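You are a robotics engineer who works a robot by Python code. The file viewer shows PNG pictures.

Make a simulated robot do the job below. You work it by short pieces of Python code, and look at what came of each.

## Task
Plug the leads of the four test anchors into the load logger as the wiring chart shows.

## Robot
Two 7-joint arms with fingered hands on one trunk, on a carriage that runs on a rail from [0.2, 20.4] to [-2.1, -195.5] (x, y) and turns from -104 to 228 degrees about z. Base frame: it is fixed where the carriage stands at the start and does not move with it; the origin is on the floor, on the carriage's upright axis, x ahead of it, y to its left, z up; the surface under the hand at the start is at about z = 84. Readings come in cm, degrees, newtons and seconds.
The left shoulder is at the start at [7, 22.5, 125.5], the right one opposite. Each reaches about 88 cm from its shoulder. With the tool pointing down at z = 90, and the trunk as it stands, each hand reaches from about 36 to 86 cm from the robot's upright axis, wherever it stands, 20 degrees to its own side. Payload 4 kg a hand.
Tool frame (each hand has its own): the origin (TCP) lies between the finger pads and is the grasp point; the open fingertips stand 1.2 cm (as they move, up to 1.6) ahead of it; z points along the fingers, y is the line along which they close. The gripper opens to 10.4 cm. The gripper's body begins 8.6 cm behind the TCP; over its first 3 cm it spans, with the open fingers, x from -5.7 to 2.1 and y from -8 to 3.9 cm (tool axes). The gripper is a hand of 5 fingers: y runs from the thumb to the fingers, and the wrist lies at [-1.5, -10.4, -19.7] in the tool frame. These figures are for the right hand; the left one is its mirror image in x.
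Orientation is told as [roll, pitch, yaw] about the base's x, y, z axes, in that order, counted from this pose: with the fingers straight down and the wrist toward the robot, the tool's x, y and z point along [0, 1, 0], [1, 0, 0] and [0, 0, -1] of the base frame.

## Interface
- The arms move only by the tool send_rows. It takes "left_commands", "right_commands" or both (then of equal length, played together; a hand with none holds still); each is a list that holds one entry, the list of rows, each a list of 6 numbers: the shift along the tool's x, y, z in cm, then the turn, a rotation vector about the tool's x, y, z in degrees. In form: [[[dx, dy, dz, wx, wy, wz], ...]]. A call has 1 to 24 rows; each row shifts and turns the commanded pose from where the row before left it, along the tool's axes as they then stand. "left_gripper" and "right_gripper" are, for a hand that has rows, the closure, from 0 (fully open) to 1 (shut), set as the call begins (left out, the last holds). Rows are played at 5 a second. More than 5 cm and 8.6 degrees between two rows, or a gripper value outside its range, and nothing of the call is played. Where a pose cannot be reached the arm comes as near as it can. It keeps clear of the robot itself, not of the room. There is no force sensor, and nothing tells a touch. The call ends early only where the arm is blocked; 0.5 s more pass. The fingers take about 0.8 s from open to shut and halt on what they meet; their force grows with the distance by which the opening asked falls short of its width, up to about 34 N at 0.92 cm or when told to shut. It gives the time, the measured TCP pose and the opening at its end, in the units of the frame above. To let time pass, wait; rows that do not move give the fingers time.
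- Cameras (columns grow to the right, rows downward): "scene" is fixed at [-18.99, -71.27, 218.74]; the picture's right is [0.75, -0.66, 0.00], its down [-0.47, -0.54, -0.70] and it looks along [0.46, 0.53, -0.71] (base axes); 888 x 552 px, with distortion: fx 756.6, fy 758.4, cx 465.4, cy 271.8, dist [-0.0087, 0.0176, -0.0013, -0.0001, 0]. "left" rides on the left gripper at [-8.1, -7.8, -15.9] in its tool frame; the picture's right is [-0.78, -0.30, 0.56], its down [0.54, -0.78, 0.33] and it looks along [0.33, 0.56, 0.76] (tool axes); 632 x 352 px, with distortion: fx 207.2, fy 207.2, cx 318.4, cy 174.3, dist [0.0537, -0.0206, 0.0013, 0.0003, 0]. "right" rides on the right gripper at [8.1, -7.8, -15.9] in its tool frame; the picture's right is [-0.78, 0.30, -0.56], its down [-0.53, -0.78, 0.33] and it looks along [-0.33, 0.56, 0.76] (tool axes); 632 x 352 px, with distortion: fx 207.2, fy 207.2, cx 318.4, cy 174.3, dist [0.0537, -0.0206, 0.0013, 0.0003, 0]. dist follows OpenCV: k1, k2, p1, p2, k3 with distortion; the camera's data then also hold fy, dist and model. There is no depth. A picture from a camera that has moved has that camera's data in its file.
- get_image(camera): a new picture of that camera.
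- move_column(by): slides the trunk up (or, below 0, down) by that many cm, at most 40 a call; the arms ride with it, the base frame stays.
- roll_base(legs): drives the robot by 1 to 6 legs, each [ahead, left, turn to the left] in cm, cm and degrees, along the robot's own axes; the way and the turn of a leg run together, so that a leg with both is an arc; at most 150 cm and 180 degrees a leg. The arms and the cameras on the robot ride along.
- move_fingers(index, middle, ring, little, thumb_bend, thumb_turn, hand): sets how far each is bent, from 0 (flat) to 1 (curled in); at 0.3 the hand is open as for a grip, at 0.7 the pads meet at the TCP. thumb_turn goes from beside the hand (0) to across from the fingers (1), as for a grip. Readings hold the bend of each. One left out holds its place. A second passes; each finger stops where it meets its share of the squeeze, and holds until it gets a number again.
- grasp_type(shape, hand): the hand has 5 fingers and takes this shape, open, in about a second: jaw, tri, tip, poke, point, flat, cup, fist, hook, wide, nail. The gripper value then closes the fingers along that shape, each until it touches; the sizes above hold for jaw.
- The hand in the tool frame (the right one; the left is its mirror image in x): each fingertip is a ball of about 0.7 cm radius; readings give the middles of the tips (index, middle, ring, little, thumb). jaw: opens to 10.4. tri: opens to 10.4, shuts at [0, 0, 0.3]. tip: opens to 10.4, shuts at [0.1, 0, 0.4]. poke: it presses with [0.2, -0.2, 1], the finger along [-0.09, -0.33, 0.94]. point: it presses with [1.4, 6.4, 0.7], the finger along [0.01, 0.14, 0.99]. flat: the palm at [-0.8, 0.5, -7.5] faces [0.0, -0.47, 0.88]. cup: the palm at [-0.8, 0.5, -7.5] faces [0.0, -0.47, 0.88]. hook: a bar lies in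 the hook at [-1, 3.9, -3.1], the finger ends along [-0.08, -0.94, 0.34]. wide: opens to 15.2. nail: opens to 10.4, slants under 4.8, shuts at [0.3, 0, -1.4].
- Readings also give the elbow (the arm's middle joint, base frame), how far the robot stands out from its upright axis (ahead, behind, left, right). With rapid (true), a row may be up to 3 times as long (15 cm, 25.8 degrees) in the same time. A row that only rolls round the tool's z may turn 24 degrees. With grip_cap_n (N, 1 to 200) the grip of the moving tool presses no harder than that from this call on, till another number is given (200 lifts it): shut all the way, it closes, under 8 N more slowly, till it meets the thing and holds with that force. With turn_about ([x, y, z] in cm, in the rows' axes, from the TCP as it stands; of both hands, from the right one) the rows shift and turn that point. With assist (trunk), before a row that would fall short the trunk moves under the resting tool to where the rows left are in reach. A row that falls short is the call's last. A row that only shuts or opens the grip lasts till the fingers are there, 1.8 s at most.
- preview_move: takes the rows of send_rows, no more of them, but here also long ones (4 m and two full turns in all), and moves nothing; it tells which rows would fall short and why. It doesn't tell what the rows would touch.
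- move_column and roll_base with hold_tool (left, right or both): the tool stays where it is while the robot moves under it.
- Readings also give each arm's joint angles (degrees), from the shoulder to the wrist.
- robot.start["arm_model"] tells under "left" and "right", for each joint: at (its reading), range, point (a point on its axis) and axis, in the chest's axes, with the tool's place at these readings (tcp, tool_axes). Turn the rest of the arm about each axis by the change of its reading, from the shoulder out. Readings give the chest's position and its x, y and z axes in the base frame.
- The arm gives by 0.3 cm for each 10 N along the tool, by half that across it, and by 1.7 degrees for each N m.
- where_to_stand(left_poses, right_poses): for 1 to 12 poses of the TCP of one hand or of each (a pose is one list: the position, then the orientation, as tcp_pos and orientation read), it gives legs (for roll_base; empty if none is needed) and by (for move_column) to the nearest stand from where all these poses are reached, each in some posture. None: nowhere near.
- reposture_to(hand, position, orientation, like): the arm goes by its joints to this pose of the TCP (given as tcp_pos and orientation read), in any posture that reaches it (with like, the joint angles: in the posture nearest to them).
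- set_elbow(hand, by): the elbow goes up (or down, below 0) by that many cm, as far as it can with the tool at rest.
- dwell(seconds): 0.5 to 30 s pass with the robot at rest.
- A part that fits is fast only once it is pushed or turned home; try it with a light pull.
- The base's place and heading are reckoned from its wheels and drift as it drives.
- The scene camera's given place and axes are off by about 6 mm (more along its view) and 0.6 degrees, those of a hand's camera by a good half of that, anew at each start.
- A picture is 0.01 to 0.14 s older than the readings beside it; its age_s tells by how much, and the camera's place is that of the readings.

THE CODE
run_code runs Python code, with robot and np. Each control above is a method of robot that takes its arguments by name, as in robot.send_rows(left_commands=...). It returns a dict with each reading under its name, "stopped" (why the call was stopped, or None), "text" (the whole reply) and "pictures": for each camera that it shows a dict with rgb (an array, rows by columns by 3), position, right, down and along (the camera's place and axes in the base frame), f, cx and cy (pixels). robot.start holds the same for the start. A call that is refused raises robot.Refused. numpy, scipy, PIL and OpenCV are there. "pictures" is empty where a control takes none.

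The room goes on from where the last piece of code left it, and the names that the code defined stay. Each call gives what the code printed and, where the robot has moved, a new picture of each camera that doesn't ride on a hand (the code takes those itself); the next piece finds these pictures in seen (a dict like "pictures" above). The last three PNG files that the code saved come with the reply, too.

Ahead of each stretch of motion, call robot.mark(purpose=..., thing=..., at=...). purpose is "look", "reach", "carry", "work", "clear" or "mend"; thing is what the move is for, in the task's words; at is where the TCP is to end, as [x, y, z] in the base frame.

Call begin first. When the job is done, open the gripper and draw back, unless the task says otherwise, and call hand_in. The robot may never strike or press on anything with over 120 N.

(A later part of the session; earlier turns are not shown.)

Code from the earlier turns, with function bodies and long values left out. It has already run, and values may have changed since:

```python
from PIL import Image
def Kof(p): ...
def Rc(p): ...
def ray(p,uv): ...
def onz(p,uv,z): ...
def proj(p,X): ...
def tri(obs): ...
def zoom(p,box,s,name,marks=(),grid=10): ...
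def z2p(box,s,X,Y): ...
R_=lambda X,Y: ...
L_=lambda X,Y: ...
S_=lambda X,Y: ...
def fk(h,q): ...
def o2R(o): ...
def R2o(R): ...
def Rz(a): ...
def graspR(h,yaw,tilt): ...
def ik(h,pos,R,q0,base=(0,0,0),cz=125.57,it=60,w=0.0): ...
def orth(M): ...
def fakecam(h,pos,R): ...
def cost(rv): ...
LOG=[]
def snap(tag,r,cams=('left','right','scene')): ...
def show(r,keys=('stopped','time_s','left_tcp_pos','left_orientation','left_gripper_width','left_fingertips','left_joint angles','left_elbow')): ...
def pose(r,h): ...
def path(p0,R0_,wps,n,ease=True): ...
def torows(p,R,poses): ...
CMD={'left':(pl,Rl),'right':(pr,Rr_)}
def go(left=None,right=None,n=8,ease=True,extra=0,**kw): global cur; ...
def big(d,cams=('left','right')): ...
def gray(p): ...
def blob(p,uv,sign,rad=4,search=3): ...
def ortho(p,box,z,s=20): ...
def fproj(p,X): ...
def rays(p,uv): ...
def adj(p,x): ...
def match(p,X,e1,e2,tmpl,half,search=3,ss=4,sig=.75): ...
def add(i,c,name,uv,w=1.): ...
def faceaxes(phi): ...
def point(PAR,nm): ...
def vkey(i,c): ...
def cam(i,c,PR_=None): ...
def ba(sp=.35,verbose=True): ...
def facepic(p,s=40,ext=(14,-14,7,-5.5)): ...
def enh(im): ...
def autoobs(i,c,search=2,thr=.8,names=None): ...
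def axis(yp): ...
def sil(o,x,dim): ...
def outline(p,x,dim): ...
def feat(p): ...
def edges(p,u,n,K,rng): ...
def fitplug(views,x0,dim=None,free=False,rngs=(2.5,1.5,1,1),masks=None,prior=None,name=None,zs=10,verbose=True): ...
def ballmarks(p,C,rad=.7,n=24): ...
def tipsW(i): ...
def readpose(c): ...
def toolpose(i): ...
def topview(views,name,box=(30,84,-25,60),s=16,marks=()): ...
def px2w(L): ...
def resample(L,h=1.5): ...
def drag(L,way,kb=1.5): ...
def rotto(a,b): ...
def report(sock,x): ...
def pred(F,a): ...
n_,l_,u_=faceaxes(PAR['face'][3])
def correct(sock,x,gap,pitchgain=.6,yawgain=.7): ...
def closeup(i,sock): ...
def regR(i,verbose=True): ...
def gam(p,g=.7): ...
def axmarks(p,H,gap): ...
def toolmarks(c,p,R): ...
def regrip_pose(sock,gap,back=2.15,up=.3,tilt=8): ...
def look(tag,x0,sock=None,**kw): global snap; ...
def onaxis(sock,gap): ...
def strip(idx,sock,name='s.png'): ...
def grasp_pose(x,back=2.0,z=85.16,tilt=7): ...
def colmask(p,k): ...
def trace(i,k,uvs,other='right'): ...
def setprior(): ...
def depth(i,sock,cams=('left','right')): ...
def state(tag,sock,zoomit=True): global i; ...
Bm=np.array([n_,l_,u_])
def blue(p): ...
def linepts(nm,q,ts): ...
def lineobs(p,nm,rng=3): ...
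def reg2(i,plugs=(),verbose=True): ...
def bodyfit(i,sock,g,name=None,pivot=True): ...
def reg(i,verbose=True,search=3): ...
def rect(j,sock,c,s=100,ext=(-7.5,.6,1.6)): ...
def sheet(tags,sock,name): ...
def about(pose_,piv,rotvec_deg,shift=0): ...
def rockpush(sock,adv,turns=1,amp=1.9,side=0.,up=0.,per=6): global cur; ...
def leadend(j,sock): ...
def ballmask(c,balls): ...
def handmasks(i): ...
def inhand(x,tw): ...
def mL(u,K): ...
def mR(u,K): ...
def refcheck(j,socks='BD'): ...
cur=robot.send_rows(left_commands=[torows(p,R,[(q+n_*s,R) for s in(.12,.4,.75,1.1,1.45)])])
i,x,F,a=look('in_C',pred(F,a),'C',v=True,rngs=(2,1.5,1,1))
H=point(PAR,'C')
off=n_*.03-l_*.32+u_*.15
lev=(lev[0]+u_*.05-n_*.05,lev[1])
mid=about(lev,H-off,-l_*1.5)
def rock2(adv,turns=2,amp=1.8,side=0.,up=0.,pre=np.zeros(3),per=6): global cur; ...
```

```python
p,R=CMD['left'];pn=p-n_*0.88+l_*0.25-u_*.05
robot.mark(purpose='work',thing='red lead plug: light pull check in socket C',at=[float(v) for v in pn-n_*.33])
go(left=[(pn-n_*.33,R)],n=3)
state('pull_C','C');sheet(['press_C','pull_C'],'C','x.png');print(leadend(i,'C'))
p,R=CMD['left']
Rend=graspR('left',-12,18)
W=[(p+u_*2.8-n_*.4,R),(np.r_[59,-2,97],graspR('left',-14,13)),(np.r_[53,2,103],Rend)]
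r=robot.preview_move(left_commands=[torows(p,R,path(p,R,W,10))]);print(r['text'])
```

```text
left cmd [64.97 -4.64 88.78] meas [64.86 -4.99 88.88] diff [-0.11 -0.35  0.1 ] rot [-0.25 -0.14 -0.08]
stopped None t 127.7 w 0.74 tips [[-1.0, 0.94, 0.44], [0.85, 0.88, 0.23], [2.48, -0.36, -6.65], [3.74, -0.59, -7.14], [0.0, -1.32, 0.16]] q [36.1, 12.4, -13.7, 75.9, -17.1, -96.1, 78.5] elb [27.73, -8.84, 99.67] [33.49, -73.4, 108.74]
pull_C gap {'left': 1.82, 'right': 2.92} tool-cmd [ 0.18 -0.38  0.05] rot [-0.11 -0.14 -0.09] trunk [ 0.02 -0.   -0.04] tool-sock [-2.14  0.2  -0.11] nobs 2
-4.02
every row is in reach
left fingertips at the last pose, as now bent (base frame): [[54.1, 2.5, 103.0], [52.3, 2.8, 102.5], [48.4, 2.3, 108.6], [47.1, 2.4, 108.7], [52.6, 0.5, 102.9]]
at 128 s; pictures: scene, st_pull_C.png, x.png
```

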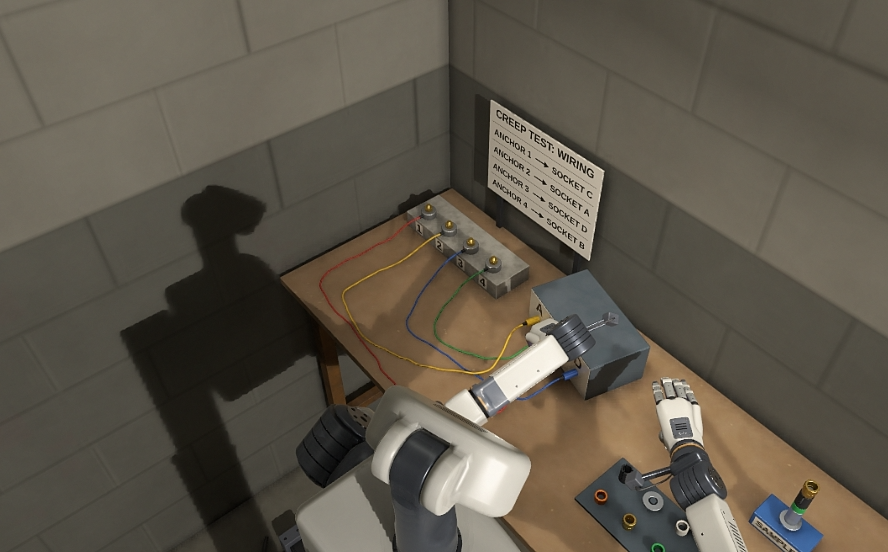

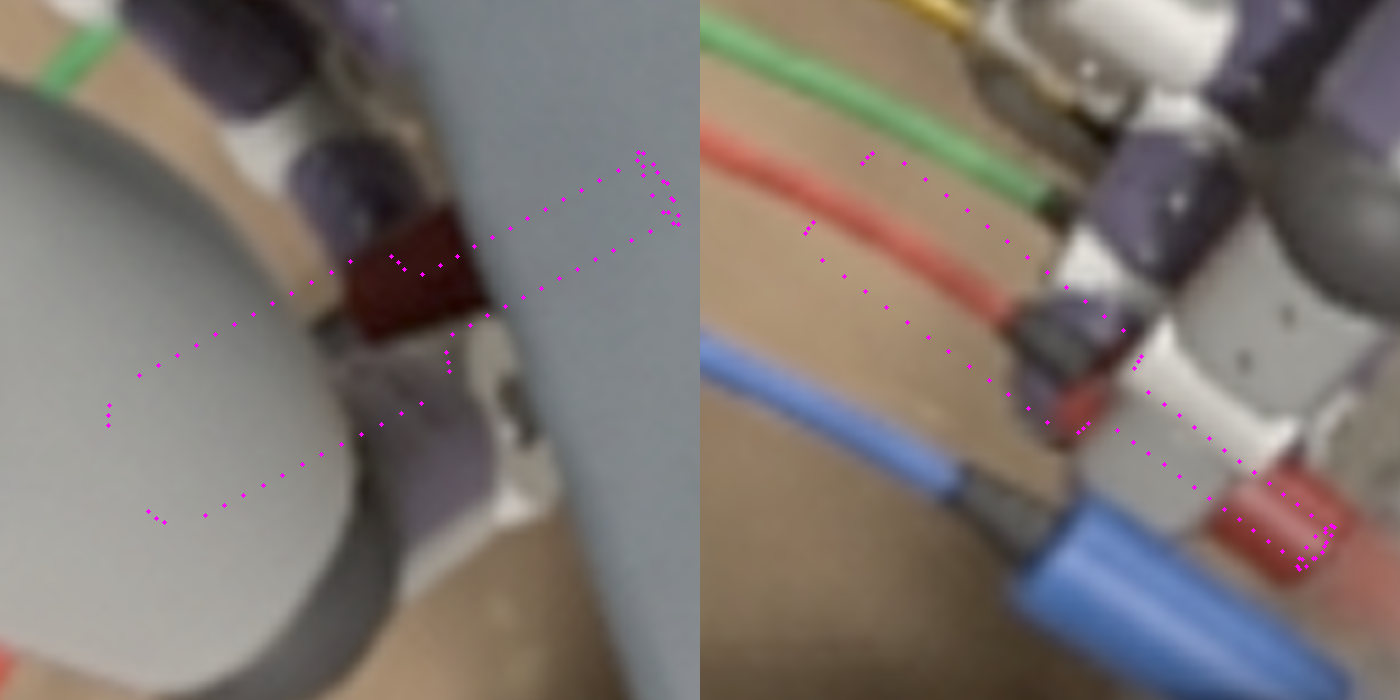

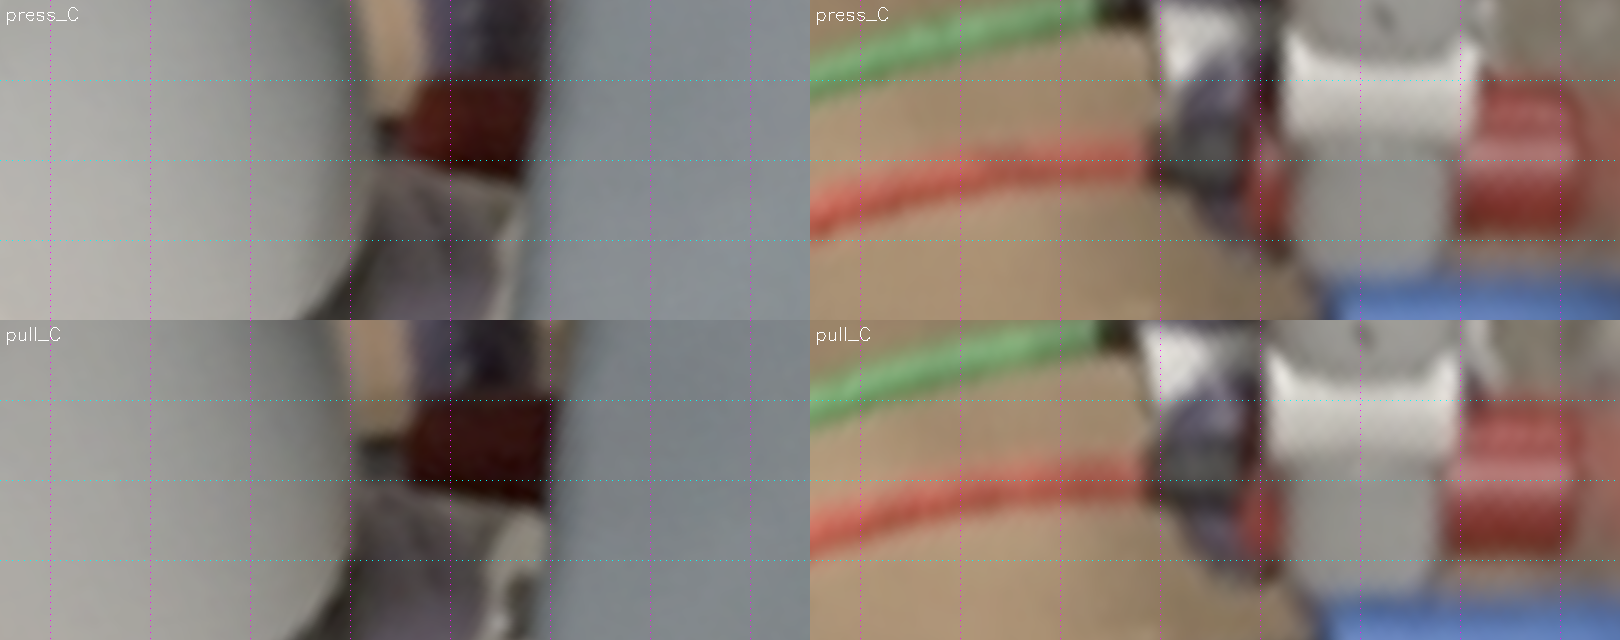

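```python
p,R=CMD['left']
w1=(p+u_*6.5-n_*4.6,graspR('left',-15,11))
robot.mark(purpose='clear',thing='red lead plug in socket C',at=[float(v) for v in w1[0]])
go(left=[(p+n_*.15,R)],n=1,extra=1,left_gripper=0.72)
go(left=[(p+u_*2.9-n_*.4,R),w1],n=6)
i=len(LOG);d=snap('all_in',cur);regR(i);reg(i)
Image.fromarray(np.vstack([np.hstack([rect(i,s,'left'),rect(i,s,'right')]) for s in 'ABCD'])).save('x.png')
big(d);print([leadend(i,s) for s in 'ABCD'])
```

```text
left cmd [65.11 -4.68 88.78] meas [64.88 -4.86 89.  ] diff [-0.23 -0.18  0.22] rot [-0.12 -0.07 -0.28]
stopped None t 128.6 w 2.82 tips [[-0.99, 2.15, 0.39], [0.86, 1.98, 0.45], [2.54, -0.68, -6.29], [3.71, -0.82, -6.74], [-0.01, -2.39, 0.16]] q [36.2, 12.5, -13.7, 75.8, -17.1, -96.0, 78.3] elb [27.74, -9.14, 99.81] [33.6, -73.03, 108.82]
left cmd [60.54 -3.37 95.28] meas [60.39 -3.54 95.51] diff [-0.15 -0.17  0.23] rot [-0.12 -0.07  0.  ]
stopped None t 130.2 w 2.78 tips [[-0.86, 2.21, 0.39], [0.91, 2.07, 0.38], [2.47, -0.7, -5.56], [3.51, -0.87, -6.19], [0.03, -2.2, 0.23]] q [31.6, 16.3, -10.2, 95.2, -15.3, -106.5, 75.2] elb [25.52, -6.41, 98.57] [33.6, -73.03, 108.82]
right cam moved [-0.02  0.03  0.01] [-0.05 -0.01 -0.06] {'LB': 0.09, 'LD': 0.11, 's2': 0.21, 's3': 0.48, 's5': 0.21, 's6': 0.04}
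reg [ 0.04 -0.08  0.05 -0.04  0.04 -0.06] {'LD': 0.03, 's3': 0.5, 's9': 0.11, 's10': 0.13}
[-3.9, -4.06, -4.04, -4.06]
at 130 s; pictures: scene, x.png, l.png, r.png
```

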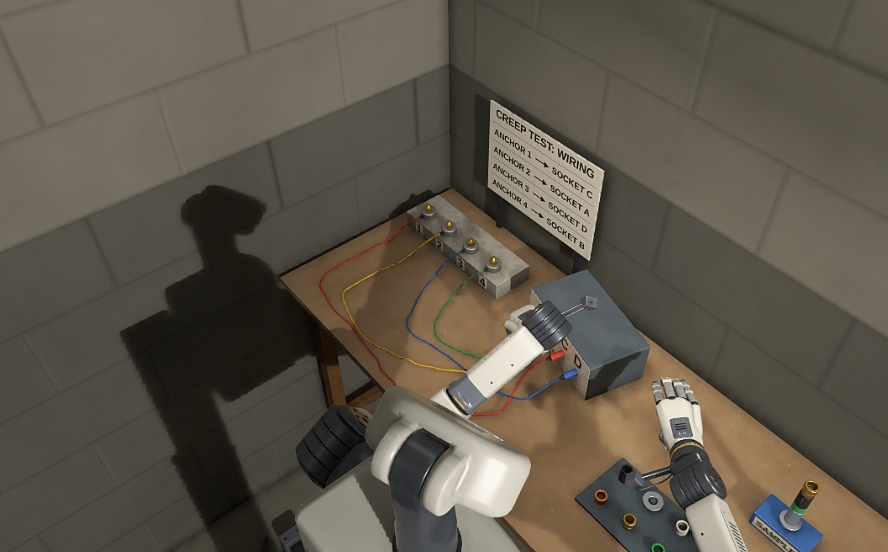

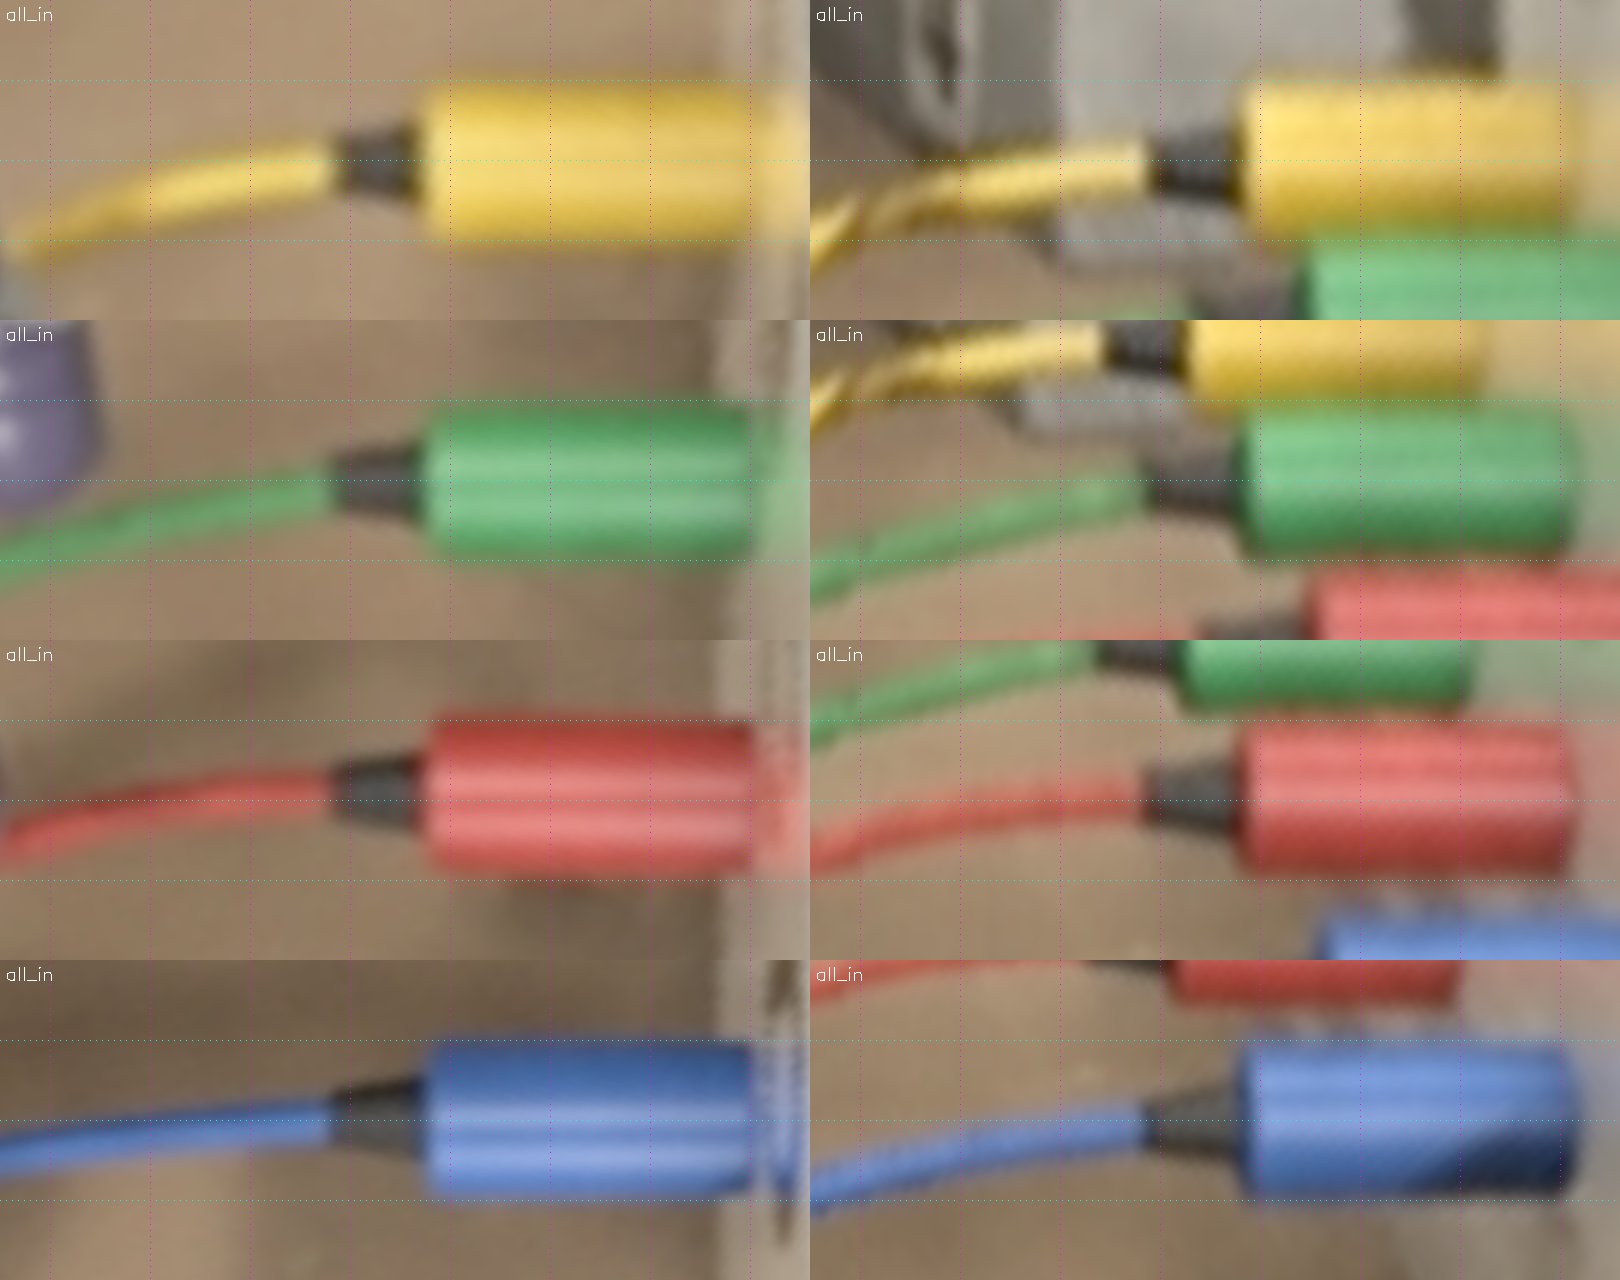

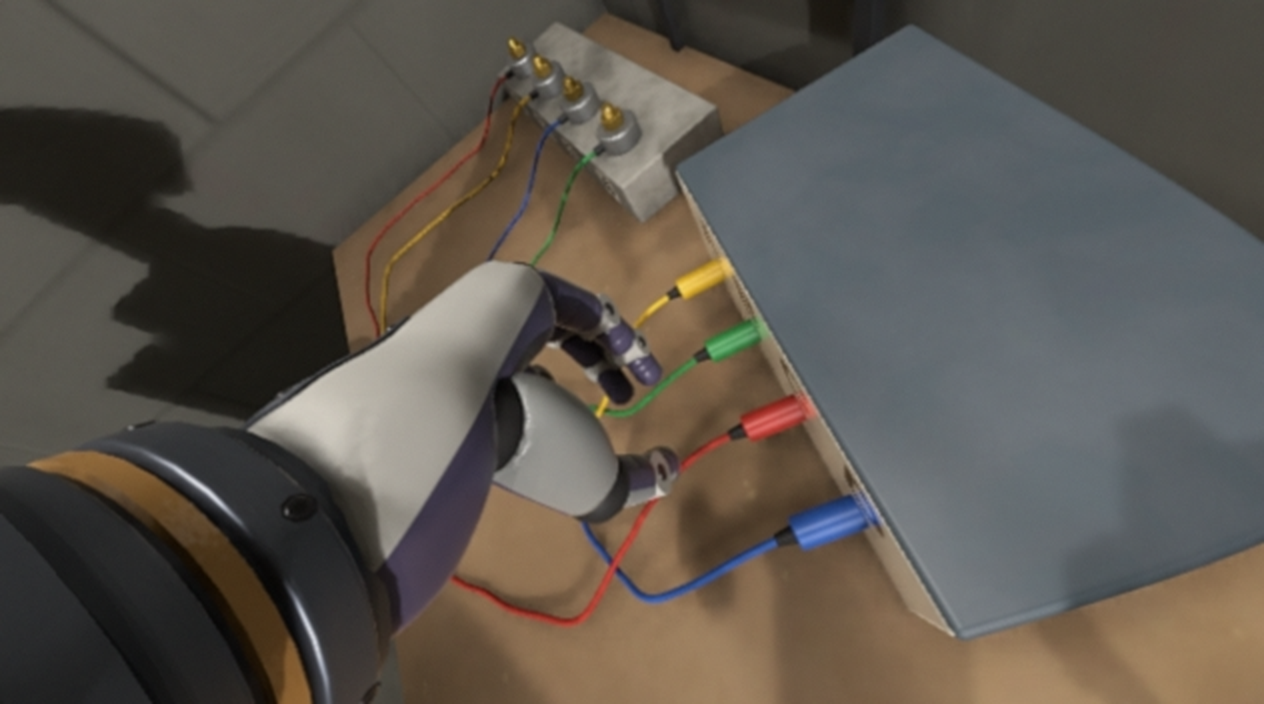

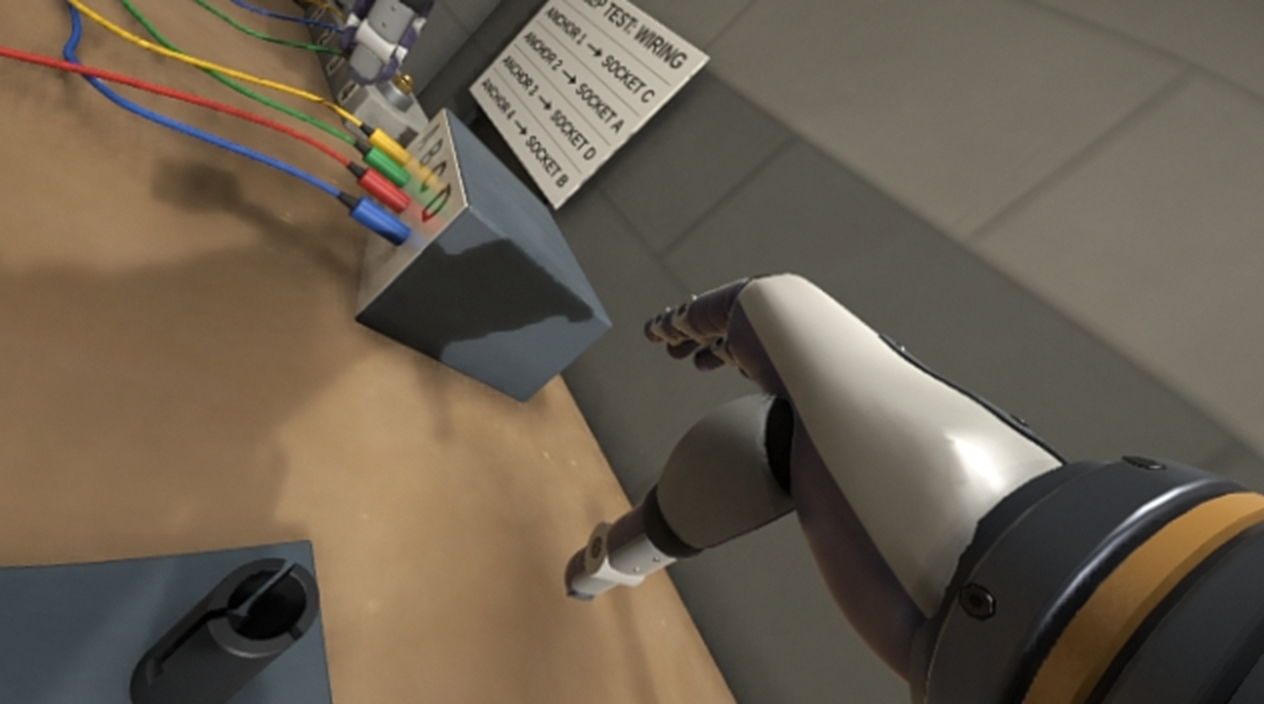

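```python
p,R=CMD['left'];end=(np.r_[53.,2.,104.],graspR('left',-12,22))
r=robot.preview_move(left_commands=[torows(p,R,path(p,R,[end],7))]);print(r['text'])
assert 'every row is in reach' in r['text']
robot.mark(purpose='clear',thing='load logger with all four leads plugged in',at=[float(v) for v in end[0]])
go(left=[end],n=7,left_gripper=0.0)
i=len(LOG);d=snap('end',cur);regR(i,False);big(d);print([leadend(i,s) for s in 'ABCD'])
a_,b_=LOG[1]['scene']['rgb'],d['scene']['rgb']
Image.fromarray(np.hstack([a_[160:552,260:888],b_[160:552,260:888]])).save('cmp.png')
```

```text
every row is in reach
left fingertips at the last pose, as now bent (base frame): [[54.3, 3.8, 104.1], [52.6, 4.0, 103.4], [48.4, 2.0, 108.4], [47.1, 2.1, 108.5], [52.5, -0.4, 103.8]]
left cmd [ 53.   2. 104.] meas [ 52.8    2.17 104.15] diff [-0.2   0.17  0.15] rot [0.04 0.2  0.1 ]
stopped None t 132.1 w 10.3 tips [[-0.83, 5.75, 0.27], [0.91, 5.91, 0.38], [2.47, -0.7, -5.56], [3.51, -0.87, -6.19], [0.03, -6.02, 0.24]] q [24.5, 23.0, 2.8, 119.0, -9.5, -114.2, 72.0] elb [21.52, -2.18, 98.18] [33.6, -73.03, 108.82]
[-3.92, -4.04, -4.04, -4.06]
at 132 s; pictures: scene, l.png, r.png, cmp.png
```

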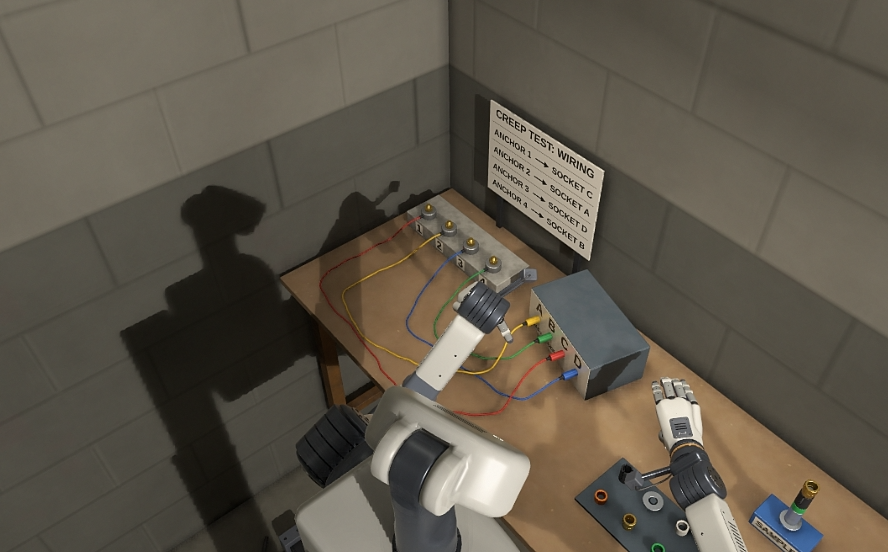

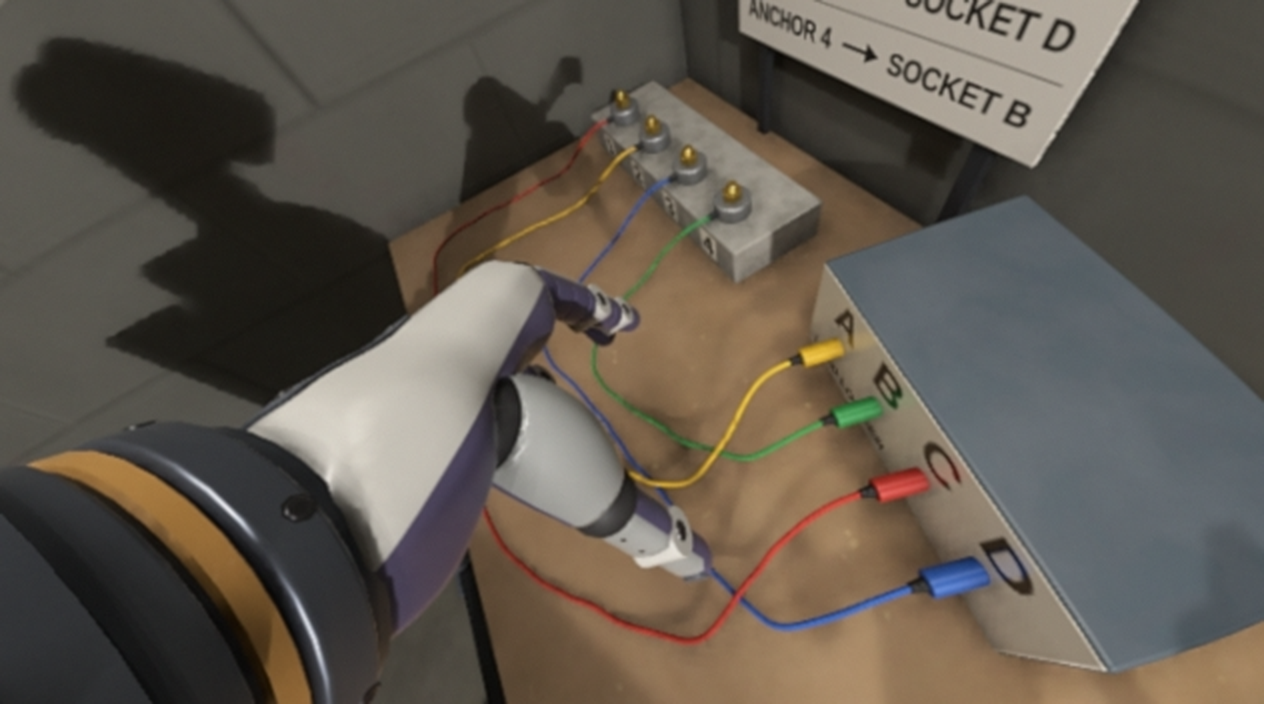

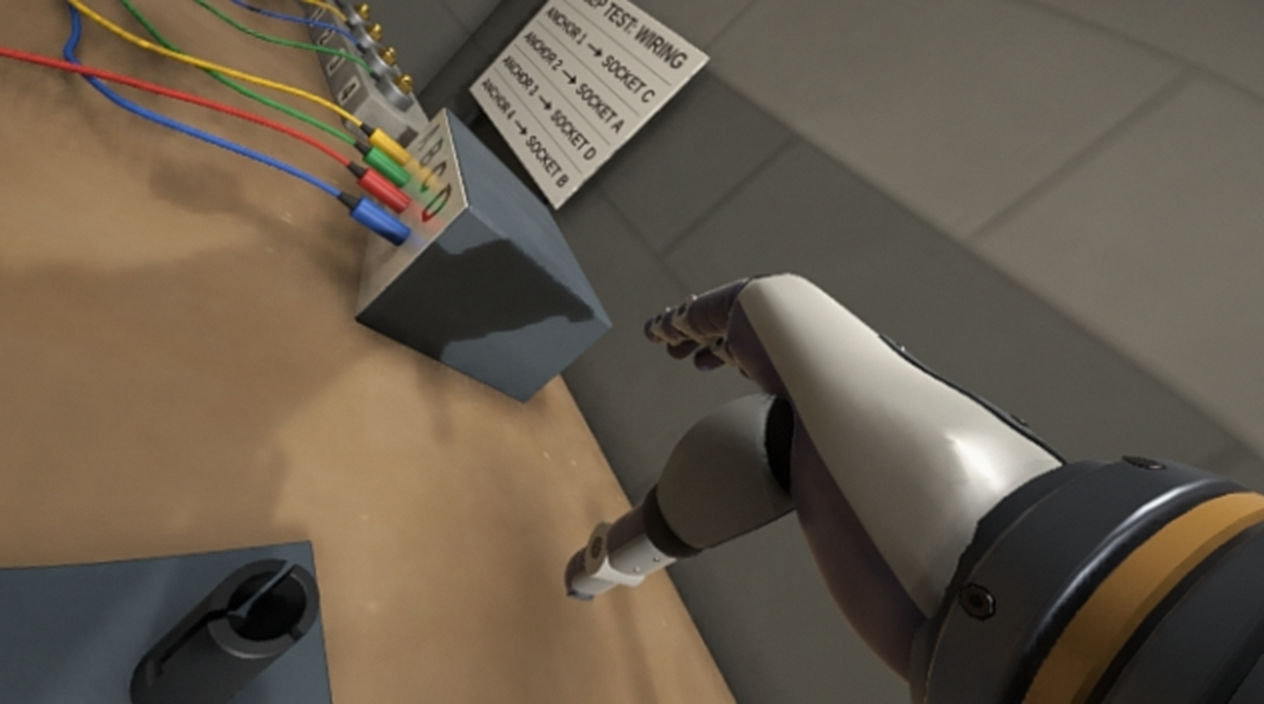

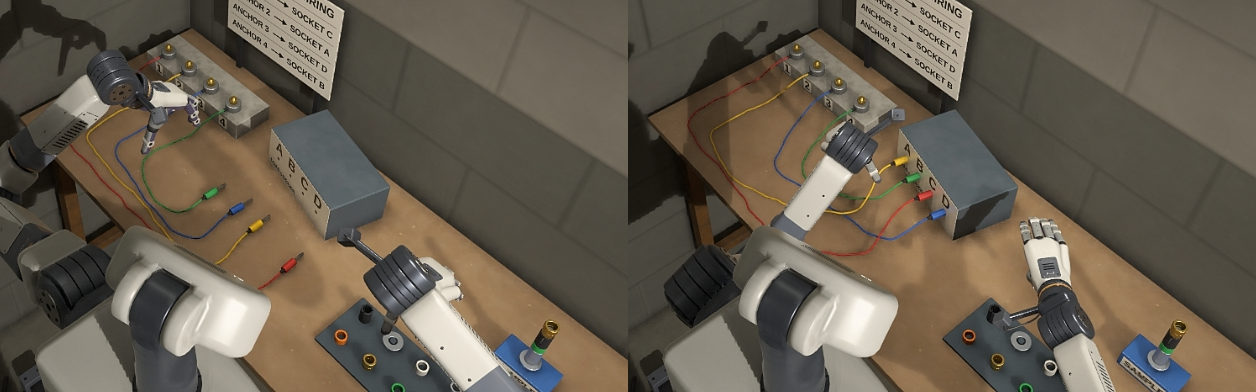

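Request:
hand_in()

```text
Handed in.
```

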